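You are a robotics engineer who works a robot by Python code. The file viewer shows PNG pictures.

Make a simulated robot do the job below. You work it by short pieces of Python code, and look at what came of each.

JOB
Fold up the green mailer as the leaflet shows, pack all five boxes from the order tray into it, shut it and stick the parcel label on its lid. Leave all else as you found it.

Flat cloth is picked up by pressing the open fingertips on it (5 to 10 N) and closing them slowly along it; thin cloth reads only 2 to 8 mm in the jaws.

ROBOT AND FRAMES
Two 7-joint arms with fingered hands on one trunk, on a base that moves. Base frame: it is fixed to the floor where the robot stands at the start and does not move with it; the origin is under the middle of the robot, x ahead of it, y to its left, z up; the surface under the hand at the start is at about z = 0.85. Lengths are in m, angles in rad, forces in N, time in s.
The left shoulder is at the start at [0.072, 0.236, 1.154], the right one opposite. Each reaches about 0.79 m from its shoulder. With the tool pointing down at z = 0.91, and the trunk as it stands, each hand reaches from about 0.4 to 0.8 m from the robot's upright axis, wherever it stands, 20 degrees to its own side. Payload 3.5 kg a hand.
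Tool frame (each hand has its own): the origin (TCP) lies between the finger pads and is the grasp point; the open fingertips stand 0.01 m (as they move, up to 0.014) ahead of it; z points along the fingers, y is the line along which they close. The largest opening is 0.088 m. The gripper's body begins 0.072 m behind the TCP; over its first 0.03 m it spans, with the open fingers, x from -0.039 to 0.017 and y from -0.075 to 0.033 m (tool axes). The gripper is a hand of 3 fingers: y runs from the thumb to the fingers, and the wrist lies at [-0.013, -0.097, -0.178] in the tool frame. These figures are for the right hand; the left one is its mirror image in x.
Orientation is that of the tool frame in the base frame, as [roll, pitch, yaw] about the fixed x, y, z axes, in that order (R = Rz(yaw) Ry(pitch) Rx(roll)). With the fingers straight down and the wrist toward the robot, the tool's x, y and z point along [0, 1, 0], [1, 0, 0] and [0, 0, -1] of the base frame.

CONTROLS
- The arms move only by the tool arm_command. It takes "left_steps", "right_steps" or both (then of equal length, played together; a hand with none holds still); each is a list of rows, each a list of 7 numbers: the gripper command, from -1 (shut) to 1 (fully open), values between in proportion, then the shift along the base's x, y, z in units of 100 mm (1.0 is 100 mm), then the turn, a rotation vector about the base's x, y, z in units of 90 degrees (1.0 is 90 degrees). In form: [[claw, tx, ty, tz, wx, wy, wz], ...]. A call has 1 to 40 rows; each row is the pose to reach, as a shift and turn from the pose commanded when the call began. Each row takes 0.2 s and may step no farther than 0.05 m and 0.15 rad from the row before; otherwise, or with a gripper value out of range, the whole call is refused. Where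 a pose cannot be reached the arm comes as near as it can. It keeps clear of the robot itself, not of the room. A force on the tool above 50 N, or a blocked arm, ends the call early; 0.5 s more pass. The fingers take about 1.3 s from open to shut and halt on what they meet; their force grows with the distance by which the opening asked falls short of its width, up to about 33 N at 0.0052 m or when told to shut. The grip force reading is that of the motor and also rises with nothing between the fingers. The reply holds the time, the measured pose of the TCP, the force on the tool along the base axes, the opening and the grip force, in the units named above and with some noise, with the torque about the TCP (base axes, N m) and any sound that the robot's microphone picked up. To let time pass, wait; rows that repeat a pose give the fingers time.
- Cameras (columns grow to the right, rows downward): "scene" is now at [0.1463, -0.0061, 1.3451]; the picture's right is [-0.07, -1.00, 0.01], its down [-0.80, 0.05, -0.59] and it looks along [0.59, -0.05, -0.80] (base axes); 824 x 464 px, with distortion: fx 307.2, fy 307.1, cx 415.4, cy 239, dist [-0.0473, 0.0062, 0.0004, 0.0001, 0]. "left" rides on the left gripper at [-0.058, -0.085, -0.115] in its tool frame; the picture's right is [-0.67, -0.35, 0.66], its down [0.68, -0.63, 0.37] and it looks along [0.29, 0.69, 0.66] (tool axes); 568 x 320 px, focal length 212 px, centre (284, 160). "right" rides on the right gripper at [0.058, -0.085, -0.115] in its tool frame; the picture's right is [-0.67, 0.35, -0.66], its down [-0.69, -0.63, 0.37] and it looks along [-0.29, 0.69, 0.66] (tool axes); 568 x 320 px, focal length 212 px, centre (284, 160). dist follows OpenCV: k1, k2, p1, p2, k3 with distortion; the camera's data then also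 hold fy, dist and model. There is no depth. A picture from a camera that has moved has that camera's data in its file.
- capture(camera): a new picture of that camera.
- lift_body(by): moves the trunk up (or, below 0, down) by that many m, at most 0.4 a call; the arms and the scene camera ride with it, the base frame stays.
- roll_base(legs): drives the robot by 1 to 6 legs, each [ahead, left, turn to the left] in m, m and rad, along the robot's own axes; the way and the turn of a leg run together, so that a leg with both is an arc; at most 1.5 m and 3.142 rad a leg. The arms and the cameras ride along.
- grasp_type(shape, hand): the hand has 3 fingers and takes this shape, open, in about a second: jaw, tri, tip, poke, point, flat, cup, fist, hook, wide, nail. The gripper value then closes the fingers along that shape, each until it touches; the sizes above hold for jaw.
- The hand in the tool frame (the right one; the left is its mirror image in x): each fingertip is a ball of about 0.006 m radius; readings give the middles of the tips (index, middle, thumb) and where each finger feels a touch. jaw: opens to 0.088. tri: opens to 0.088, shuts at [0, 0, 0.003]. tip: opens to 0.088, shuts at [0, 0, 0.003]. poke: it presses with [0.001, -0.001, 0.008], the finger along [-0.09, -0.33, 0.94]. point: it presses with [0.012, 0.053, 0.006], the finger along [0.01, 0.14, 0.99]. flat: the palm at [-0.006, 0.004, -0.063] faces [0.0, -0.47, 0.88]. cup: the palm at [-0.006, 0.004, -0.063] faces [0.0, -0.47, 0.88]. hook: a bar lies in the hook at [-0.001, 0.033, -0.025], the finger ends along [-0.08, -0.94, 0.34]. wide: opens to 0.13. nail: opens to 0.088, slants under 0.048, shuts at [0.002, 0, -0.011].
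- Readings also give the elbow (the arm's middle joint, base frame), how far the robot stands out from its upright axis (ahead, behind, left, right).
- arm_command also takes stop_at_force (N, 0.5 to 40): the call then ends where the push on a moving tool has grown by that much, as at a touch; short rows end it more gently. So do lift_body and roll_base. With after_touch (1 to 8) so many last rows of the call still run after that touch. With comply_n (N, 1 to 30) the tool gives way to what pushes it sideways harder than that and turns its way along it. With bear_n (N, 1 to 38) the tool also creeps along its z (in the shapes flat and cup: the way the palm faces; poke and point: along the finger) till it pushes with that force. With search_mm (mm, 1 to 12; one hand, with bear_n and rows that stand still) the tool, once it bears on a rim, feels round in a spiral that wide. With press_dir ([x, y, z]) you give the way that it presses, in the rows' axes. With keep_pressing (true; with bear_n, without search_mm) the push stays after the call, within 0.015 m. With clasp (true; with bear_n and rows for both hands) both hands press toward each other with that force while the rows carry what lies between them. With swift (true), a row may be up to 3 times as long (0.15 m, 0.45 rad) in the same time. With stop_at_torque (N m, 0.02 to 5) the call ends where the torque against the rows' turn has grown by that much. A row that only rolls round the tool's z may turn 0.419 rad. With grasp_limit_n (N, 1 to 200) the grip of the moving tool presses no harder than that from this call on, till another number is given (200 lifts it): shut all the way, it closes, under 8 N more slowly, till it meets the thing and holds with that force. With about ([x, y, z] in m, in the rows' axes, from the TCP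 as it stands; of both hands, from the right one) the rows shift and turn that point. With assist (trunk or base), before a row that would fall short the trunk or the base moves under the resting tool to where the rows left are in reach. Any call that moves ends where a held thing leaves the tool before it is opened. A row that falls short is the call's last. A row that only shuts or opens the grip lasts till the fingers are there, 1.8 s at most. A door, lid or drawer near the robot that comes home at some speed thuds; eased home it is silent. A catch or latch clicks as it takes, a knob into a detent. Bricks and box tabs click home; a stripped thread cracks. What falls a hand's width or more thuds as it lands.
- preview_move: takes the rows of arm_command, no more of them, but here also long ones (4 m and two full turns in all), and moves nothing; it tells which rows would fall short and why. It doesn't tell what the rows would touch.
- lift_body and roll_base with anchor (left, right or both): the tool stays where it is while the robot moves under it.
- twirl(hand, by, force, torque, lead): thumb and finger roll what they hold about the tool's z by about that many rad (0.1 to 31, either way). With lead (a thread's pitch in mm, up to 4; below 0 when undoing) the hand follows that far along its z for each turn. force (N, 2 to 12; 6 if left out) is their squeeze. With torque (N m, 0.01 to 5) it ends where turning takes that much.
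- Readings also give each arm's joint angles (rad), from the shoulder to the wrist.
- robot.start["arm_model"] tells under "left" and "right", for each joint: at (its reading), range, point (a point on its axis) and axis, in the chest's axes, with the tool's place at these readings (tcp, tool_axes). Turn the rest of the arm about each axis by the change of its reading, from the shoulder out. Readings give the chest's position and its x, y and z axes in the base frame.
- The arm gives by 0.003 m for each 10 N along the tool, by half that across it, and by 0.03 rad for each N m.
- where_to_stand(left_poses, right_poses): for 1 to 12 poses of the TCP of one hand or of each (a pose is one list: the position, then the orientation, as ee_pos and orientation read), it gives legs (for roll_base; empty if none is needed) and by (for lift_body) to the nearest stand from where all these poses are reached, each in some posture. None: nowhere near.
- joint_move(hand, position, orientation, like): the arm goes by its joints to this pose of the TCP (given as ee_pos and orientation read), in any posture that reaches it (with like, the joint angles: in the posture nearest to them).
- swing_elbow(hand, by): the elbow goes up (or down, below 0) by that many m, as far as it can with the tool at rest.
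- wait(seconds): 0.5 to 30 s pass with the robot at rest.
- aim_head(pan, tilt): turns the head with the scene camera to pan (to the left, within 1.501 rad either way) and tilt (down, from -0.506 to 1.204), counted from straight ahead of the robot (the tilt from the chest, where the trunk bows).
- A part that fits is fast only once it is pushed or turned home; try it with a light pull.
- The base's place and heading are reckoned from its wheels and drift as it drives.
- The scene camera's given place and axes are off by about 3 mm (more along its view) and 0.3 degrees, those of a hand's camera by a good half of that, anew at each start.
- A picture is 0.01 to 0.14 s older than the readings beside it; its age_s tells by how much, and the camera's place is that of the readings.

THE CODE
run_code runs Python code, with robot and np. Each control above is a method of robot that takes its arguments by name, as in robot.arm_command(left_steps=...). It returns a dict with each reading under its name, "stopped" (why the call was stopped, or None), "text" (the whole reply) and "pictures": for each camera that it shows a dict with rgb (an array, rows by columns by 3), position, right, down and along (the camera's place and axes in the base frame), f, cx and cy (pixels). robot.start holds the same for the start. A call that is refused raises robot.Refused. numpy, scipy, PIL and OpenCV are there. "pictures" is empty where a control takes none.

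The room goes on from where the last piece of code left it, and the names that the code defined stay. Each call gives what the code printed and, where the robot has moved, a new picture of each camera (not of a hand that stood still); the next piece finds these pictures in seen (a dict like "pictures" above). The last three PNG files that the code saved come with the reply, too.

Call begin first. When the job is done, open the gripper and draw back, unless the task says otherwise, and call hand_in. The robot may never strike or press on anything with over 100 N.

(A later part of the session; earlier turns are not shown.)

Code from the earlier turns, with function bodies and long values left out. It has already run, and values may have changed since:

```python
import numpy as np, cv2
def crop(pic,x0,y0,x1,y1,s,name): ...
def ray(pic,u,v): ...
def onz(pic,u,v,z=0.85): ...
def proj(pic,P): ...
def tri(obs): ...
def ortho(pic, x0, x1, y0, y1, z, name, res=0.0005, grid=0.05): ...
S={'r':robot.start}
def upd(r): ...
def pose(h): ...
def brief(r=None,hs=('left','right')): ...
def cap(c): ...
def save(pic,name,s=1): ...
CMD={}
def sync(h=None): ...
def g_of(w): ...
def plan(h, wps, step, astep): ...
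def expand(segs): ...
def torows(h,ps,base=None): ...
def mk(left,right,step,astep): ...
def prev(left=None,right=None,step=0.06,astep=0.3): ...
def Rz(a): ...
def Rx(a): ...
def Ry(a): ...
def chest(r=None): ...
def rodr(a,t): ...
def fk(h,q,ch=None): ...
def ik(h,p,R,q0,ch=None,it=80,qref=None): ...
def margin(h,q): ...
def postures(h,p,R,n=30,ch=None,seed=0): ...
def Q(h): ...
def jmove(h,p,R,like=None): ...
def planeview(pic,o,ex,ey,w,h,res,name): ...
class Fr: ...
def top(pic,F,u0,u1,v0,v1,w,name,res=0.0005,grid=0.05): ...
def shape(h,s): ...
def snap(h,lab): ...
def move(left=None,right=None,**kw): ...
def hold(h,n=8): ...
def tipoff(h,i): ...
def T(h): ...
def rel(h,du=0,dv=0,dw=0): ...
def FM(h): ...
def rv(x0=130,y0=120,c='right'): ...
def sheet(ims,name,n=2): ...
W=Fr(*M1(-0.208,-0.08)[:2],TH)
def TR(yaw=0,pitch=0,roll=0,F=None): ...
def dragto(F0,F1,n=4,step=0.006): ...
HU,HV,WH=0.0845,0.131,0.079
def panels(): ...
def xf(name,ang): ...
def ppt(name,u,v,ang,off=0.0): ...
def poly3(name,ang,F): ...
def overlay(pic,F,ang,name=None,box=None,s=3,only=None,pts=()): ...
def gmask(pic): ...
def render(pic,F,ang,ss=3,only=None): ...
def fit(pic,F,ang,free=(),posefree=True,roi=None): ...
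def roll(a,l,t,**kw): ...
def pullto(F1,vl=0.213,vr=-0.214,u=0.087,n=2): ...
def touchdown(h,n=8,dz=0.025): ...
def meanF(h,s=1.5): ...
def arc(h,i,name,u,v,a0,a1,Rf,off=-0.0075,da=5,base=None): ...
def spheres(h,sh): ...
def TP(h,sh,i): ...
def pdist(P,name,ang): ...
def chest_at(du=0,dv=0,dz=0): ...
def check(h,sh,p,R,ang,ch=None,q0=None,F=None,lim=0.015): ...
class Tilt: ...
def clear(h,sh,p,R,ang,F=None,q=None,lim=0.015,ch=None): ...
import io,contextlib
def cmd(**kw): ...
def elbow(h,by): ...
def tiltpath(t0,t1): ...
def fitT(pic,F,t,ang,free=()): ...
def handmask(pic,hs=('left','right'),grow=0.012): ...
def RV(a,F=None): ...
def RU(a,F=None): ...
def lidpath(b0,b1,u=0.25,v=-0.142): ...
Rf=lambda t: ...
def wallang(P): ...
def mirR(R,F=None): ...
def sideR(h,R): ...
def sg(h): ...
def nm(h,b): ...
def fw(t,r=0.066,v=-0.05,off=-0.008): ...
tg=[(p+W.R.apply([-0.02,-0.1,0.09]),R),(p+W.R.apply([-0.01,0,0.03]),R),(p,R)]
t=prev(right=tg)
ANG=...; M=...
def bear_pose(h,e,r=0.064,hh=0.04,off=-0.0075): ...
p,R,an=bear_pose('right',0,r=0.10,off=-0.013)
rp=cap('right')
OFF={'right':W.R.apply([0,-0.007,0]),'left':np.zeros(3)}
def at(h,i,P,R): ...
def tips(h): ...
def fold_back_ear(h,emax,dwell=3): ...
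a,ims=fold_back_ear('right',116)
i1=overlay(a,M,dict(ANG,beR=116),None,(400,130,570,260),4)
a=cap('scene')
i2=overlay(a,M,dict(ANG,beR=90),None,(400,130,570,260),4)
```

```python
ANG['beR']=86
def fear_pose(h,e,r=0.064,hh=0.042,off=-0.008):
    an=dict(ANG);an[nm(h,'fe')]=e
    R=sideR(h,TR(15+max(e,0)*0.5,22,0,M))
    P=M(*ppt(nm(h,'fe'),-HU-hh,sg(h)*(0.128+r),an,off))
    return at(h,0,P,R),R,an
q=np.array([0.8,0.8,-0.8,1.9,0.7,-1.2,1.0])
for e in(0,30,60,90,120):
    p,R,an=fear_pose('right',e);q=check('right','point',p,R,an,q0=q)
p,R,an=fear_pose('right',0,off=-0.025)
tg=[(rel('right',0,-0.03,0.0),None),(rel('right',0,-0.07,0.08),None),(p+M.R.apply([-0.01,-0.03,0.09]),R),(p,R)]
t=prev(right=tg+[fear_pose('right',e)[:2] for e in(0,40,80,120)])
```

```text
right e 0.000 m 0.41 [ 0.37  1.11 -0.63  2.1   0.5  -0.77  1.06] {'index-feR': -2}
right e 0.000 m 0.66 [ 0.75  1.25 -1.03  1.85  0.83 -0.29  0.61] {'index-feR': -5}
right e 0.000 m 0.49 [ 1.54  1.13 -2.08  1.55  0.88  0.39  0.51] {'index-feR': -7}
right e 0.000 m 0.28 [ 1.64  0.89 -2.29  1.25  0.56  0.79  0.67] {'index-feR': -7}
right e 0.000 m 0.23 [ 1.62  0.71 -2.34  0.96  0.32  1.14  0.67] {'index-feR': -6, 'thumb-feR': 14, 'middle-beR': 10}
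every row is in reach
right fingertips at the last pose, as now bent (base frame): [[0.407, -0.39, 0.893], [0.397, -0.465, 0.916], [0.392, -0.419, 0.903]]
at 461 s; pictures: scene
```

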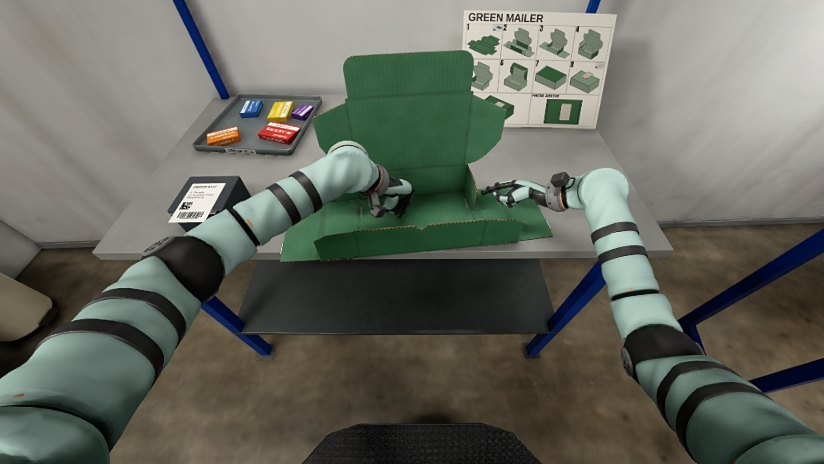

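```python
def check(h,sh,p,R,ang,ch=None,q0=None,F=None,lim=0.015):
    q,e,pts=ik(h,np.array(p),R,Q(h) if q0 is None else q0,ch)
    print(h,'e %.3f'%e,'m %.2f'%margin(h,q),np.round(q,2),clear(h,sh,np.array(p)+OFF[h],R,ang,F,q,lim,ch));return q
def fear_pose(h,e,r=0.064,hh=0.042,off=-0.008):
    an=dict(ANG);an[nm(h,'fe')]=e;k=max(e,0)/120
    R=sideR(h,TR(8+40*k,18-10*k,10+22*k,M))
    P=M(*ppt(nm(h,'fe'),-HU-hh,sg(h)*(0.128+r),an,off))
    return at(h,0,P,R),R,an
q=np.array([0.8,0.8,-0.8,1.9,0.7,-1.2,1.0])
for e in(0,30,60,90,120):
    p,R,an=fear_pose('right',e);q=check('right','point',p,R,an,q0=q)
```

```text
right e 0.000 m 0.40 [ 0.36  1.08 -0.59  2.11  0.64 -0.87  1.19] {'index-feR': -1}
right e 0.000 m 0.64 [ 0.66  1.19 -0.86  1.88  1.07 -0.51  0.78] {'index-feR': -1}
right e 0.000 m 0.91 [ 0.93  1.15 -1.1   1.61  1.96 -0.47 -0.03] {'index-feR': 0}
right e 0.000 m 0.55 [ 0.97  0.97 -1.    1.33  2.31 -0.85 -0.27] {'index-feR': 0}
right e 0.000 m 0.34 [ 1.06  0.81 -1.    1.08  2.52 -1.19 -0.33] {'index-feR': 1}
at 461 s; pictures: none, as the robot has not moved
```

```python
def fold_front_ear(h,emax,dwell=3):
    cmd(**{h:[fear_pose(h,e)[:2] for e in np.linspace(-3,60,14)]});print('60',FM(h),S['r'].get(h+'_touch'))
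    cmd(**{h:[fear_pose(h,e)[:2] for e in np.linspace(65,emax,11)]});print(meanF(h,dwell),S['r'].get(h+'_touch'))
    a=cap('scene')
    cmd(**{h:[fear_pose(h,e)[:2] for e in np.linspace(emax-6,68,8)]})
    return a
p,R,an=fear_pose('right',0,off=-0.025)
tg=[(rel('right',0,-0.03,0.0),None),(rel('right',0,-0.07,0.08),None),(p+M.R.apply([-0.01,-0.03,0.09]),R),(p,R)]
cmd(right=tg)
a=cap('scene');M,ANG=fit(a,M,ANG,free=['back'],roi=handmask(a))
a=fold_front_ear('right',117)
i1=overlay(a,M,dict(ANG,feR=117),None,(400,140,570,270),4)
cmd(right=[(rel('right',0,-0.04,0.0),None),(rel('right',0,-0.1,0.1),None)])
meanF('right',2);a=cap('scene')
i2=overlay(a,M,dict(ANG,feR=88),None,(400,140,570,270),4)
sheet([i1,i2],'a.png')
```

```text
fit 935 [ 0.0883 -0.012 ] 6.38 {'back': np.float64(86.1)}
60 [-1.1092 -1.4662  1.    ] [[0.0166, 0.0571, 0.0036], None, None]
[ 0.2293 -0.6345 -0.03  ] [[0.0157, 0.0571, 0.0053], None, None]
at 479 s; pictures: scene, right, a.png
```

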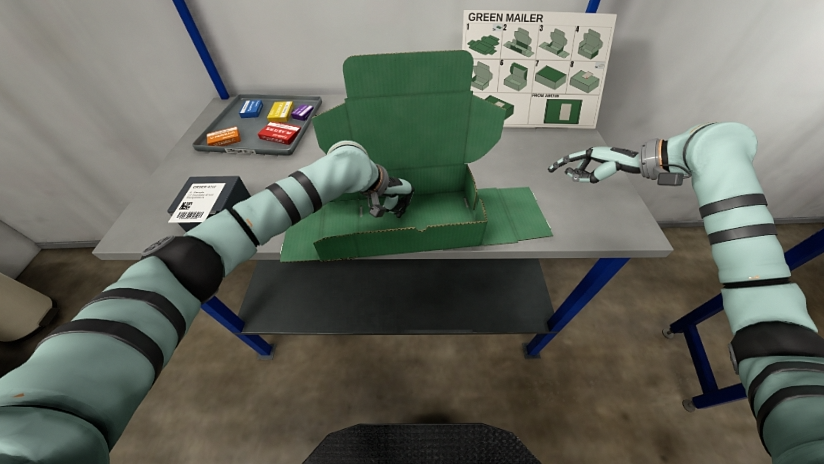

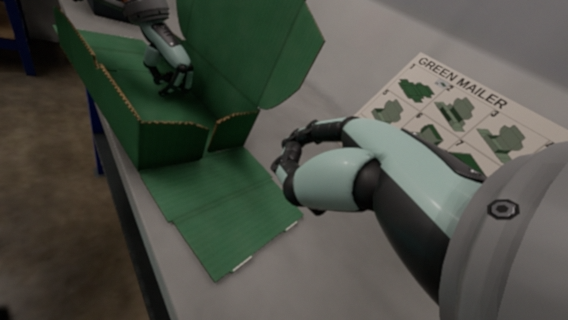

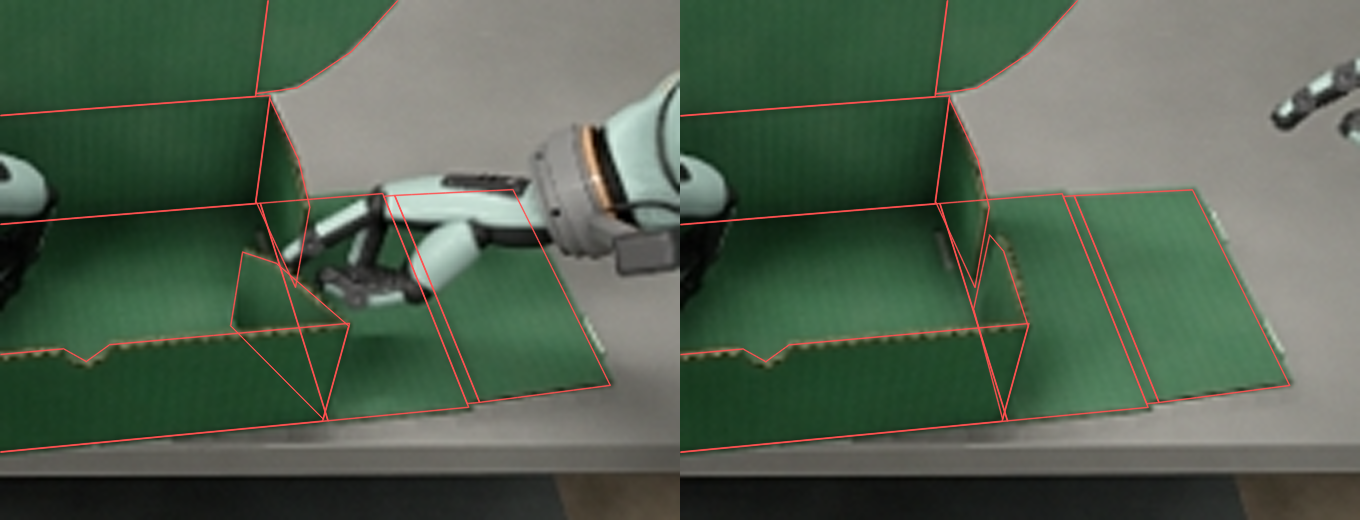

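```python
ANG['feR']=86
cmd(left=[(rel('left',0,0,0.02),None),(M(0.0,0.04,0.12),None),(M(-0.05,0.2,0.17),TR(-30,0,-15,M)),(M(-0.05,0.30,0.18),TR(-10,0,-35,M))])
shape('left','point');shape('right','poke')
RR=TR(45,0,0,M)
p=M(0.015,-0.03,0.018)-OFF['right'];check('right','poke',p,RR,ANG)
tg=[(M(-0.02,-0.15,0.15),TR(40,0,10,M)),(p+[0,0,0.11],RR),(p,RR)]
t=prev(right=tg)
if 'every row' in t:
    cmd(right=tg);touchdown('right',16)
    a=cap('scene');M,ANG=fit(a,M,ANG,free=['back'],roi=handmask(a))
    overlay(a,M,ANG,'a.png',(240,20,600,350),3)
    q=Q('left')
    for f,es in((bear_pose,(0,60,117)),(fear_pose,(0,60,117))):
        for e in es:
            p,R,an=f('left',e);q=check('left','point',p,R,an,q0=q)
    print('dispenser top corner',W.inv(onz(a,240,176,0.92)),W.inv(onz(a,222,212,0.92)))
```

```text
right e 0.000 m 0.65 [ 1.01  0.25 -0.47  1.1   1.22 -1.38  0.05] {'index-floor': 6, 'index-table': 9}
every row is in reach
right fingertips at the last pose, as now bent (base frame): [[0.461, -0.318, 0.863], [0.459, -0.331, 0.904], [0.452, -0.313, 0.899]]
right down [0.0087 0.05   0.0445] [ 2.6509 -0.1879 13.99  ] [ 1.025  0.295 -0.559  1.103  1.264 -1.311  0.065]
fit 900 [ 0.0881 -0.0128] 6.66 {'back': np.float64(86.0)}
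left e 0.000 m 1.00 [ 0.75  0.9  -0.72  1.52  1.21 -0.65  1.5 ] {'index-beL': -6, 'thumb-beL': 10}
left e 0.000 m 0.86 [ 0.7   1.   -0.78  1.65  1.49 -0.58  1.21] {'index-beL': 1, 'thumb-beL': 9}
left e 0.000 m 0.99 [ 0.8   0.88 -0.82  1.53  1.81 -0.65  0.86] {'index-beL': 0}
left e 0.000 m 0.17 [ 0.42  1.04 -0.81  2.35  0.4  -1.38  1.81] {'index-feL': -1}
left e 0.000 m 0.55 [ 0.8   1.23 -1.07  1.97  0.84 -0.51  1.21] {'index-feL': 0}
left e 0.000 m 0.59 [ 1.05  1.05 -1.21  1.55  2.27 -0.61 -0.11] {'index-feL': 1}
dispenser top corner [0.1636 0.3892 0.07  ] [0.0524 0.3876 0.07  ]
at 494 s; pictures: scene, right, left, a.png
```

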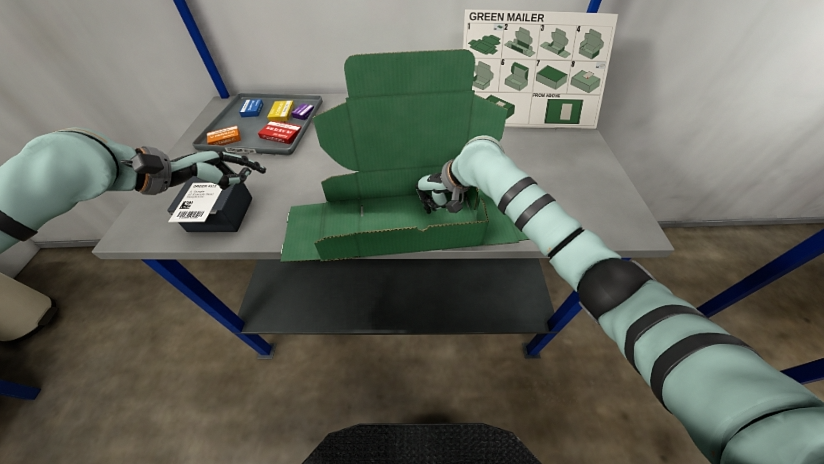

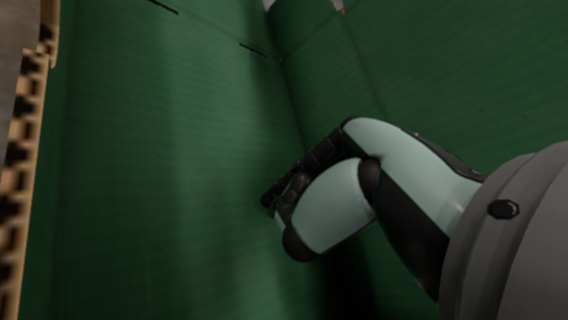

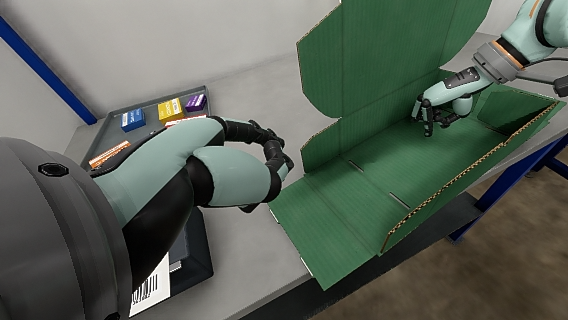

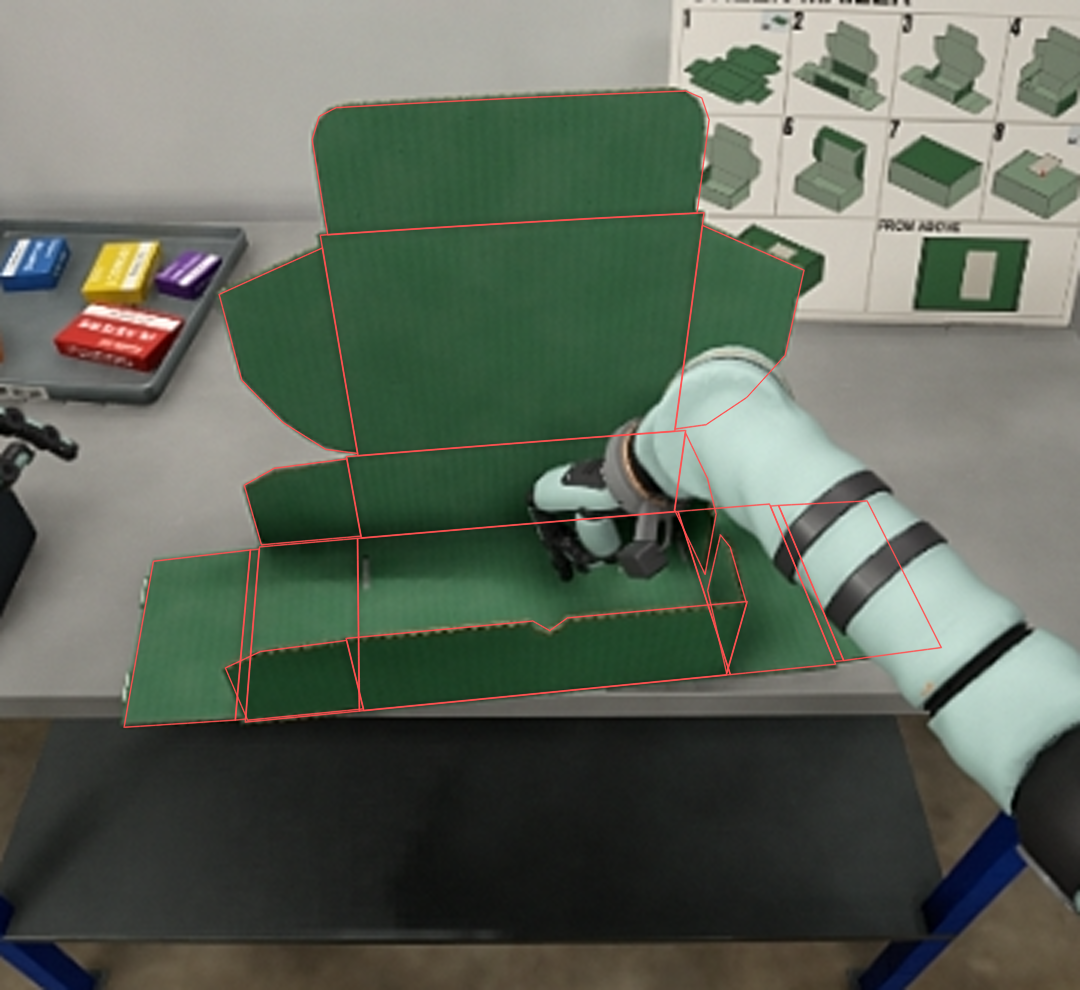

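```python
p,R,an=bear_pose('left',0,r=0.10,off=-0.014)
cmd(left=[(p+M.R.apply([-0.02,0.02,0.06]),R),(p,R)])
i0=overlay(cap('left'),M,ANG,None,(168,40,448,254),2.43,pts=list(tips('left')))
a,ims=fold_back_ear('left',118)
i1=overlay(a,M,dict(ANG,beL=118),None,(270,140,440,270),4)
ANG['beL']=86
p,R,an=fear_pose('left',0,off=-0.025)
tg=[(rel('left',0,0.03,0.0),None),(rel('left',0,0.07,0.08),None),(p+M.R.apply([-0.01,0.03,0.09]),R),(p,R)]
t=prev(left=tg)
if 'every row' in t: cmd(left=tg)
else: cmd(left=tg[:2])
a=cap('scene');M,ANG=fit(a,M,ANG,free=['back'],roi=handmask(a))
i2=overlay(a,M,ANG,None,(270,140,440,270),4)
sheet([i1,i2,i0[:520,:680]],'a.png')
```

```text
in [-0.2841 -0.1388  0.4   ] None
60 [0.2905 0.8459 0.2   ] [[-0.0137, 0.0491, 0.0048], None, None]
[-0.6742  0.6666  0.24  ] [[-0.0142, 0.0584, 0.0038], None, None]
left hand would fall short: row 7 (row 7: joint 4 at its end (1 is at the shoulder); short by 0.016 m and 0.105 rad; another posture of the arm reaches the last pose; with assist the robot looks for a place from which the rows are in reach)
left fingertips at the last pose, as now bent (base frame): [[0.359, -0.092, 0.882], [0.299, -0.05, 0.906], [0.329, -0.084, 0.895]]
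fit 930 [ 0.0858 -0.0152] 6.85 {'back': np.float64(86.1)}
at 511 s; pictures: scene, right, left, a.png
```

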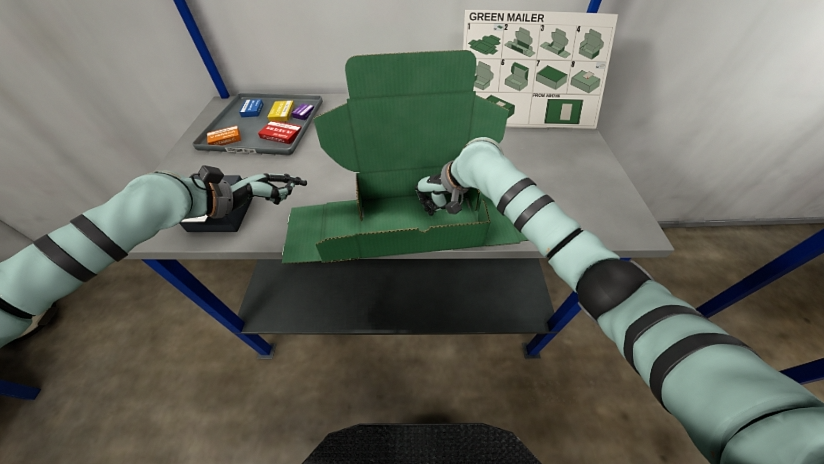

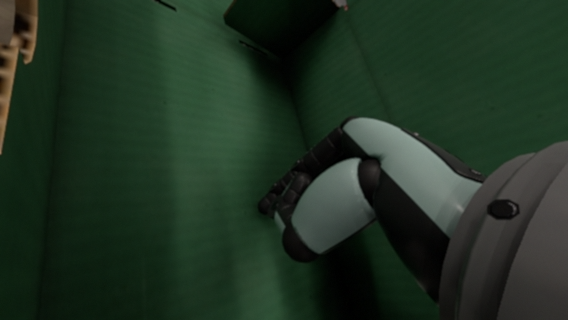

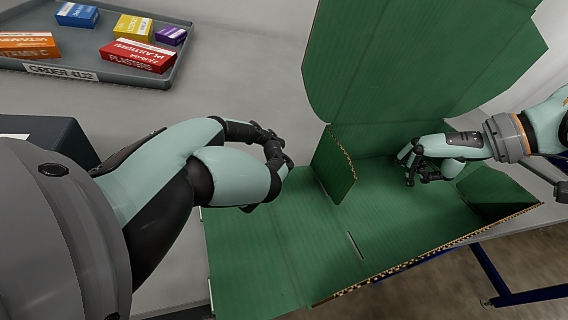

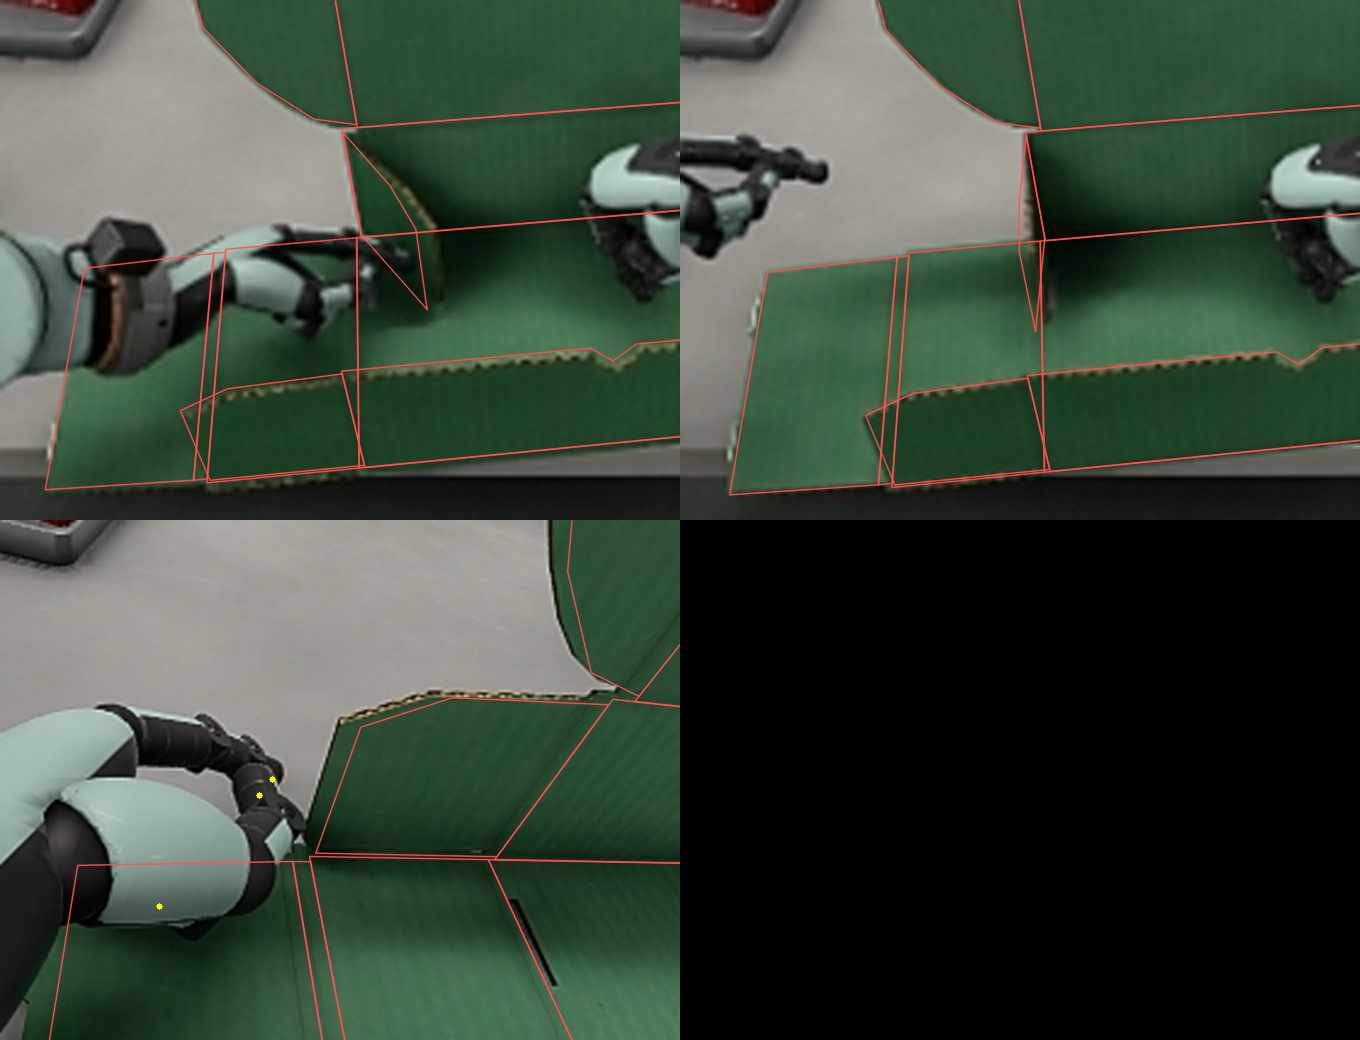

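```python
OFF['left']=W.R.apply([0,-0.004,0]);ANG['beL']=92
def fear_pose(h,e,r=0.064,hh=0.042,off=-0.008):
    an=dict(ANG);an[nm(h,'fe')]=e;k=max(e,0)/120
    R=sideR(h,TR(22+26*k,10-2*k,10+22*k,M))
    P=M(*ppt(nm(h,'fe'),-HU-hh,sg(h)*(0.128+r),an,off))
    return at(h,0,P,R),R,an
p,R,an=fear_pose('left',0,off=-0.022)
check('left','point',*fear_pose('left',0));check('left','point',p,R,an)
tg=[(p+M.R.apply([0.02,0.07,0.07]),R),(p+M.R.apply([0.0,0.055,0.02]),R),(p,R)]
t=prev(left=tg)
if 'every row' in t:
    cmd(left=tg)
    a=fold_front_ear('left',117)
    i1=overlay(a,M,dict(ANG,feL=117),None,(270,150,440,280),4)
    cmd(left=[(rel('left',0,0.04,0.0),None),(rel('left',0,0.1,0.1),None)])
    meanF('left',2);a=cap('scene')
    i2=overlay(a,M,dict(ANG,feL=88),None,(270,150,440,280),4)
    sheet([i1,i2],'a.png')
```

```text
left e 0.000 m 0.23 [ 0.49  1.21 -0.76  2.28  0.75 -1.03  1.4 ] {'index-feL': -2}
left e 0.000 m 0.18 [ 0.45  1.22 -0.75  2.33  0.72 -1.05  1.43] {'index-feL': 12}
every row is in reach
left fingertips at the last pose, as now bent (base frame): [[0.36, -0.091, 0.882], [0.316, -0.036, 0.915], [0.334, -0.076, 0.899]]
60 [-0.125   0.1854  0.    ] [[-0.0162, 0.0568, 0.0035], None, None]
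[0.5369 0.5237 0.13  ] [[-0.0158, 0.059, 0.004], None, None]
at 529 s; pictures: scene, left, a.png
```

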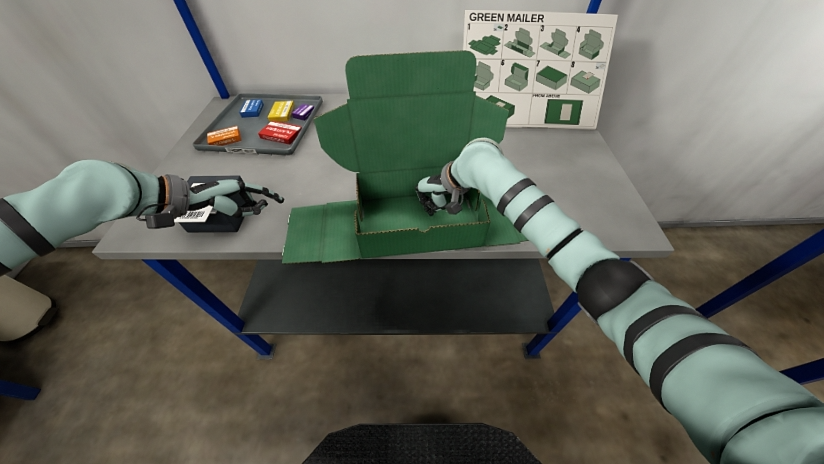

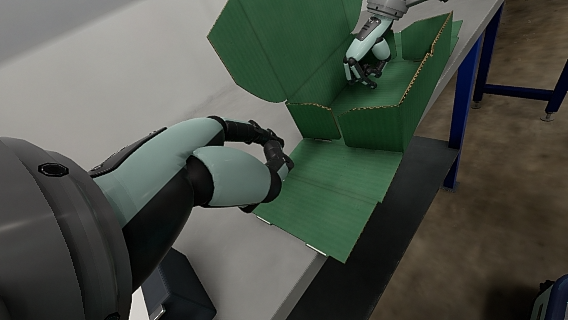

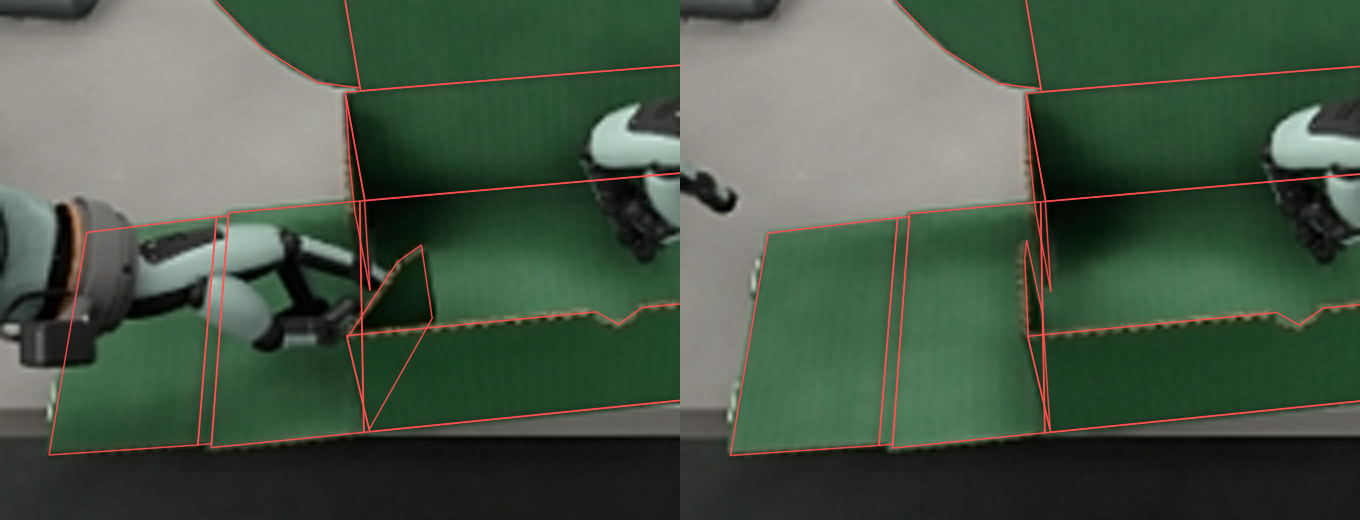

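```python
ANG['feL']=87;ANG['beL']=90;ANG['front']=88
a=cap('scene');M,ANG=fit(a,M,ANG,free=['back','fR','fL'],roi=handmask(a))
def side_pose(h,t,u=-0.066,vf=0.243,off=-0.0085,el=None):
    an=dict(ANG);an[nm(h,'o')]=t
    e=np.clip(t/25,0,1)*7 if el is None else el
    an[nm(h,'s')]=e;an[nm(h,'i')]=e
    R=sideR(h,TR(25,62,0,M))
    P=M(*ppt(nm(h,'i'),u,sg(h)*vf,an,off))
    return at(h,0,P,R),R,an
q=Q('left')
for t in(0,20,45,70,92):
    p,R,an=side_pose('left',t,u=-0.071 if t==0 else -0.064);q=check('left','point',p,R,an,q0=q)
print(clear('right','poke',pose('right')[0]+OFF['right'],pose('right')[1],dict(an,sL=45,iL=45),M,Q('right'),0.03))
p,R,an=side_pose('left',0,u=-0.10,off=-0.016)
tg=[(p+M.R.apply([0.0,0.0,0.08]),R),(p,R)]
t=prev(left=tg+[side_pose('left',t)[:2] for t in(0,30,60,92)])
```

```text
fit 922 [ 0.0853 -0.0151] 6.8 {'back': np.float64(86.0), 'fR': np.float64(10.7), 'fL': np.float64(-1.4)}
left e 0.000 m 0.92 [ 0.02  0.7  -0.54  1.59  0.68  0.67 -0.43] {'index-iL': -2, 'index-table': 8}
left e 0.000 m 0.76 [-0.02  0.7  -0.44  1.75  0.81  0.49 -0.48] {'index-iL': 0}
left e 0.000 m 0.60 [-0.06  0.57 -0.3   1.92  0.95  0.23 -0.6 ] {'index-iL': 0}
left e 0.000 m 0.51 [-0.06  0.29 -0.19  2.    1.02 -0.06 -0.72] {'index-iL': 0}
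left e 0.000 m 0.49 [-0.05  0.09 -0.19  2.    0.95 -0.18 -0.77] {'thumb-front': 11, 'thumb-feL': 12, 'thumb-oL': 13, 'thumb-sL': 14, 'index-iL': 0, 'thumb-iL': 11}
{'index-floor': -4, 'middle-floor': 26, 'thumb-floor': 16, 'cam-front': 28, 'middle-back': 28, 'index-table': -1, 'middle-table': 28, 'thumb-table': 18}
every row is in reach
left fingertips at the last pose, as now bent (base frame): [[0.392, -0.159, 0.953], [0.343, -0.106, 0.923], [0.362, -0.145, 0.939]]
at 529 s; pictures: scene
```

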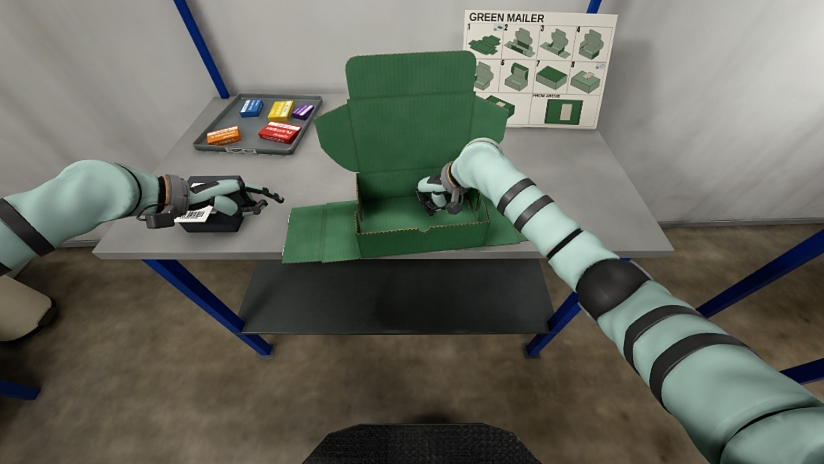

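```python
cmd(left=[(p+M.R.apply([0.0,0.0,0.13]),R),(p,R)])
cmd(left=[side_pose('left',0,u=-0.071,off=-0.016)[:2]],step=0.006);print(FM('left'),T('left')[0],S['r'].get('left_touch'))
ims=[cap('left')['rgb']]
cmd(left=[side_pose('left',t,u=-0.071+min(t,10)*0.0007)[:2] for t in np.linspace(0,21,8)]);print(meanF('left',1),S['r'].get('left_touch'))
ims.append(cap('left')['rgb'])
cmd(left=[side_pose('left',t,u=-0.064)[:2] for t in np.linspace(24,45,8)]);print(meanF('left',1),S['r'].get('left_touch'))
sheet(ims,'b.png')
a=cap('scene');overlay(a,M,side_pose('left',45)[2],'a.png',(260,140,460,290),5);
```

```text
[-0.3057 -0.746   0.8   ] [-0.0719  0.2427 -0.0262] None
[-0.6348  0.3808 -0.88  ] [[-0.0138, 0.0553, -0.0168], None, None]
[-0.0381  0.9834 -0.84  ] [[-0.0155, 0.0588, 0.0001], None, None]
at 541 s; pictures: scene, left, b.png, a.png
```

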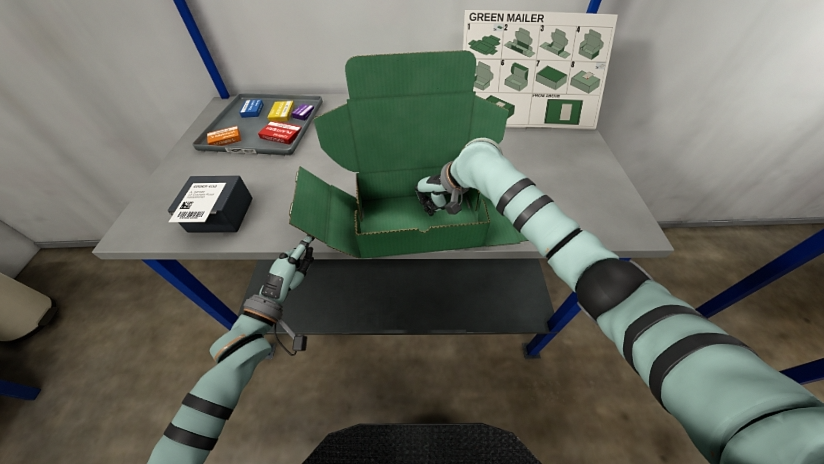

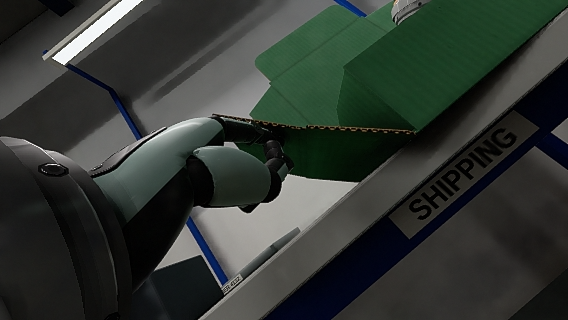

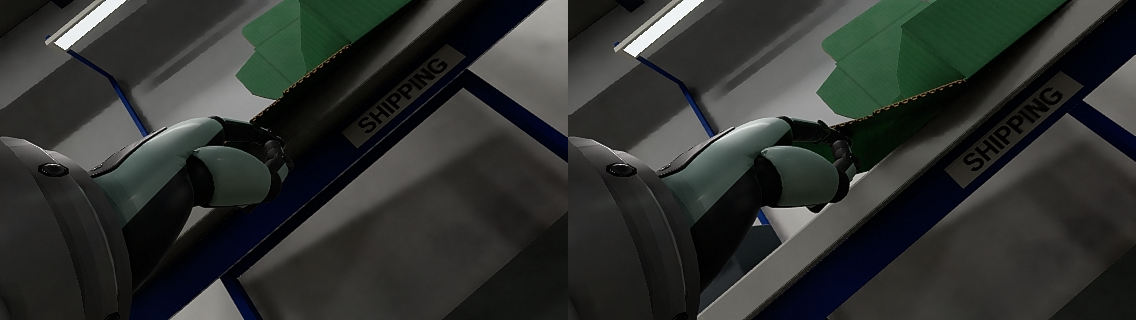

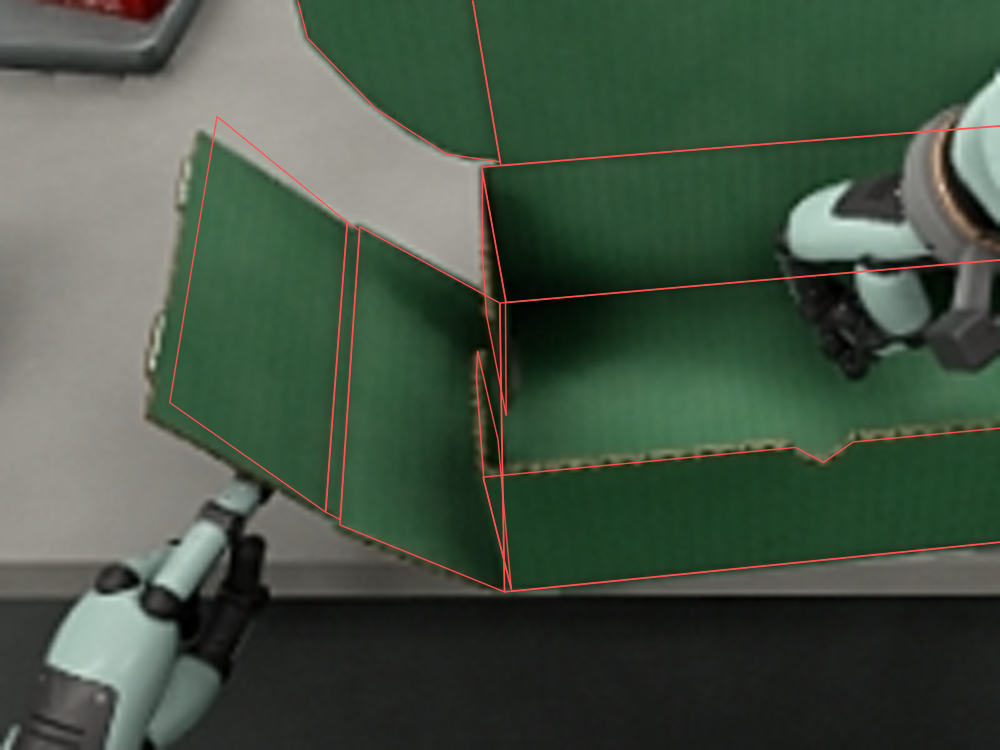

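```python
cmd(left=[side_pose('left',t,u=-0.064,el=4)[:2] for t in np.linspace(48,80,10)]);print(80,meanF('left',1),S['r'].get('left_touch'))
ims=[]
for t in(86,90,94):
    cmd(left=[side_pose('left',t-2,u=-0.064,el=4)[:2],side_pose('left',t,u=-0.064,el=4)[:2]]);f=meanF('left',1.5);print(t,f,S['r'].get('left_touch'))
    if t>86: ims.append(overlay(cap('scene'),M,side_pose('left',t,el=4)[2],None,(300,130,440,290),5))
    if np.linalg.norm(f)>3.5: break
sheet(ims,'a.png')
```

```text
80 [ 0.2033  1.0654 -0.48  ] [[-0.0166, 0.0563, 0.0046], None, None]
86 [-0.232  0.847  0.16 ] [[-0.0152, 0.0574, 0.0041], None, None]
90 [0.7236 2.8683 0.61  ] [[-0.015, 0.0554, 0.0037], None, None]
94 [0.6627 4.5647 0.09  ] [[-0.0154, 0.0548, 0.0029], None, None]
at 552 s; pictures: scene, left, a.png
```

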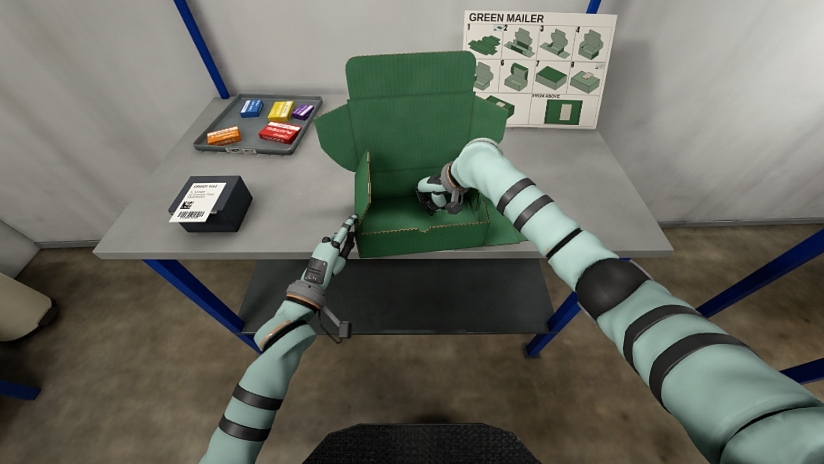

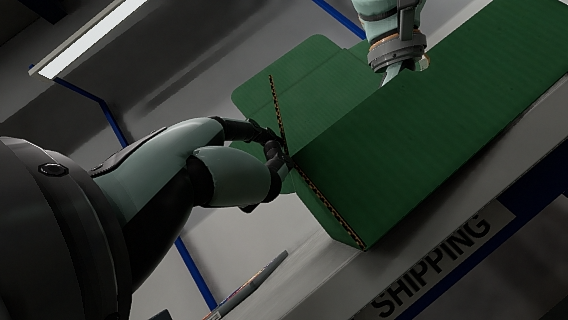

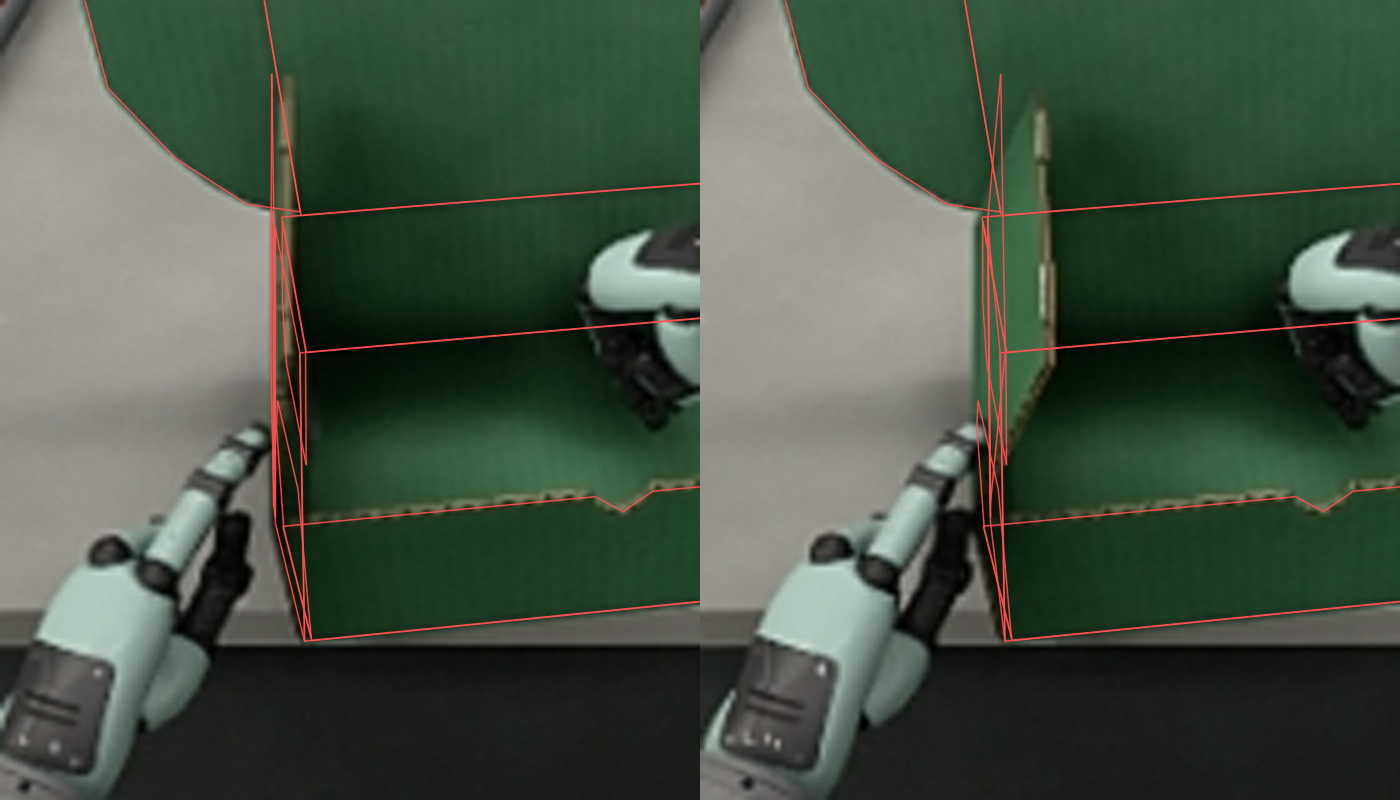

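```python
cmd(left=[side_pose('left',t,u=-0.064,el=4)[:2] for t in np.linspace(88,50,8)])
cmd(left=[(rel('left',-0.04,0.02,0.0),None),(rel('left',-0.04,0.05,0.10),None),(M(-0.12,0.25,0.22),TR(-30,10))])
a=cap('scene');ANG.update(oL=62,sL=3,iL=3);M,ANG=fit(a,M,ANG,free=['oL','iL'],roi=handmask(a))
R=TR(30,0,0,M)
print(clear('right','poke',M(-0.04,-0.075,0.02),R,ANG))
cmd(right=[(rel('right',0,0,0.012),None),(M(-0.03,-0.075,0.02)-OFF['right'],R)])
cmd(right=[(M(-0.088,-0.075,0.02)-OFF['right'],R)],step=0.004);print(FM('right'))
cmd(right=[(rel('right',0.015,0.01,0),None),(rel('right',0.015,0.01,0.11),None),(W(-0.03,-0.3,0.2),TR(25,30))])
a=cap('scene');M,ANG=fit(a,Fr(*M(-0.028,0)[:2],M.th-np.radians(8)),ANG,free=['oL'],roi=handmask(a))
overlay(a,M,ANG,'a.png',(240,20,600,350),3);
```

```text
fit 895 [ 0.0854 -0.0157] 7.08 {'oL': np.float64(65.0), 'iL': np.float64(5.8)}
{'index-floor': 8, 'thumb-front': 2, 'index-table': 11}
[3.3108 0.9213 9.8   ]
fit 1583 [ 0.0649 -0.0177] 4.47 {'oL': np.float64(63.3)}
at 566 s; pictures: scene, right, left, a.png
```

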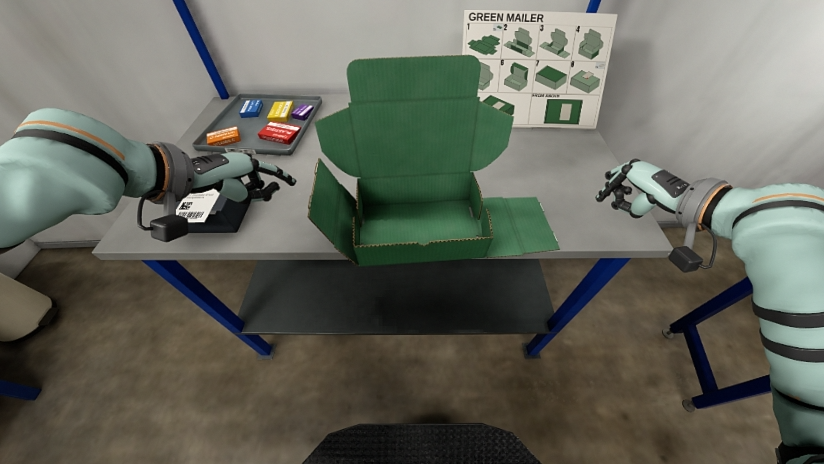

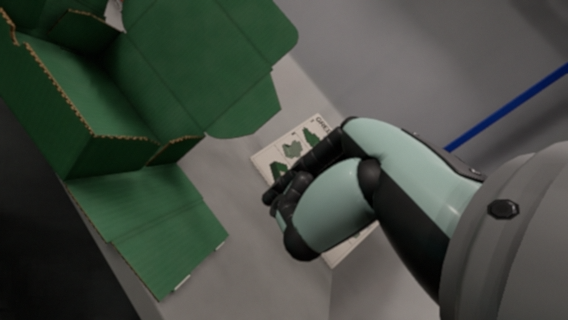

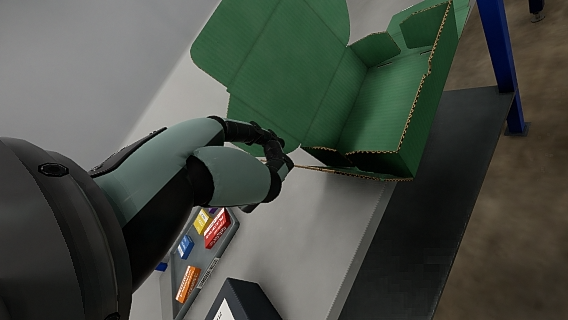

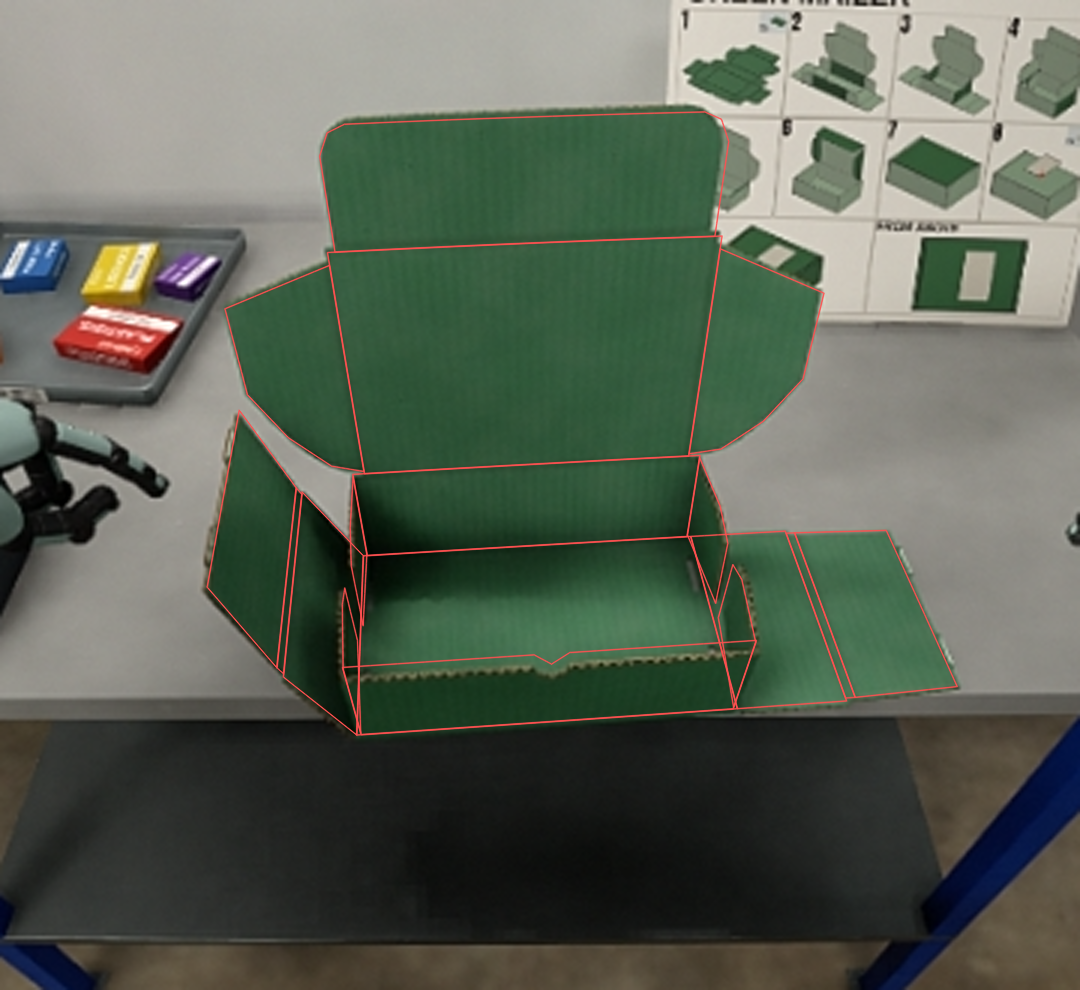

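```python
def free(h):
    r=S['r'];return (h+'_touch' not in r) and (h+'_still pressing with' not in r) and np.linalg.norm(r[h+'_wrist_force'])<2.0
def resync(h):
    if free(h) and (np.linalg.norm(pose(h)[0]-CMD[h][0])>0.003 or (pose(h)[1]*CMD[h][1].inv()).magnitude()>0.02):
        upd(robot.wait(seconds=0.5))
        d=pose(h)[0]-CMD[h][0]
        if free(h):
            if np.linalg.norm(d)>0.005: print('  resync',h,np.round(d*1000,1))
            sync(h)
def cmd(**kw):
    with contextlib.redirect_stdout(io.StringIO()): r=move(**kw)
    for l in r['text'].split('\n'):
        if 'out of reach' in l or 'sound' in l.lower() or 'heard' in l.lower() or 'click' in l.lower() or (l.startswith('stopped') and 'stop_at_force' not in kw): print('  !!',l)
    if not r['stopped']:
        for h in('left','right'):
            if kw.get(h) is not None: resync(h)
    return r
for h in('left','right'): resync(h)
shape('right','jaw')
R=TR(25,12,0,M)
def hookpose(u,hh,v=-0.095): return (at('right',0,M(u,v,hh),R),R)
check('right','jaw',*hookpose(-0.07,0.035),dict(ANG,front=82))
cmd(right=[hookpose(-0.055,0.13),hookpose(-0.055,0.045),hookpose(-0.065,0.035)]);print(T('right'),FM('right'))
cmd(right=[hookpose(-0.125,0.035)],step=0.005);print(FM('right'),S['r'].get('right_touch'))
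cmd(right=[(rel('right',0.012,0,0),None),(rel('right',0.015,0.0,0.09),None),(W(-0.05,-0.3,0.2),TR(25,30))])
a=cap('scene');M,ANG=fit(a,Fr(*M(-0.02,0)[:2],M.th-np.radians(7)),dict(ANG,front=83),free=['oL'],roi=handmask(a))
overlay(a,M,ANG,'a.png',(240,20,600,350),3);
```

```text
resync left [ -0.5  -1.2 -10. ]
  resync right [ -1.4   1.7 -12.7]
right e 0.000 m 0.41 [ 0.36  0.5  -0.35  2.1   0.89 -1.46  0.61] {'index-front': -2, 'middle-front': 8, 'palm-front': 5, 'index-feR': 14, 'middle-feR': 3, 'palm-feR': 7}
[[-0.0628 -0.0959  0.0354]
 [-0.053  -0.1069  0.0366]
 [-0.147  -0.1408  0.018 ]] [ 0.2956  0.0511 -0.1   ]
[ 0.4282 -0.129   0.8   ] None
fit 1726 [ 0.029  -0.0309] -6.51 {'oL': np.float64(63.4)}
at 577 s; pictures: scene, right, a.png
```

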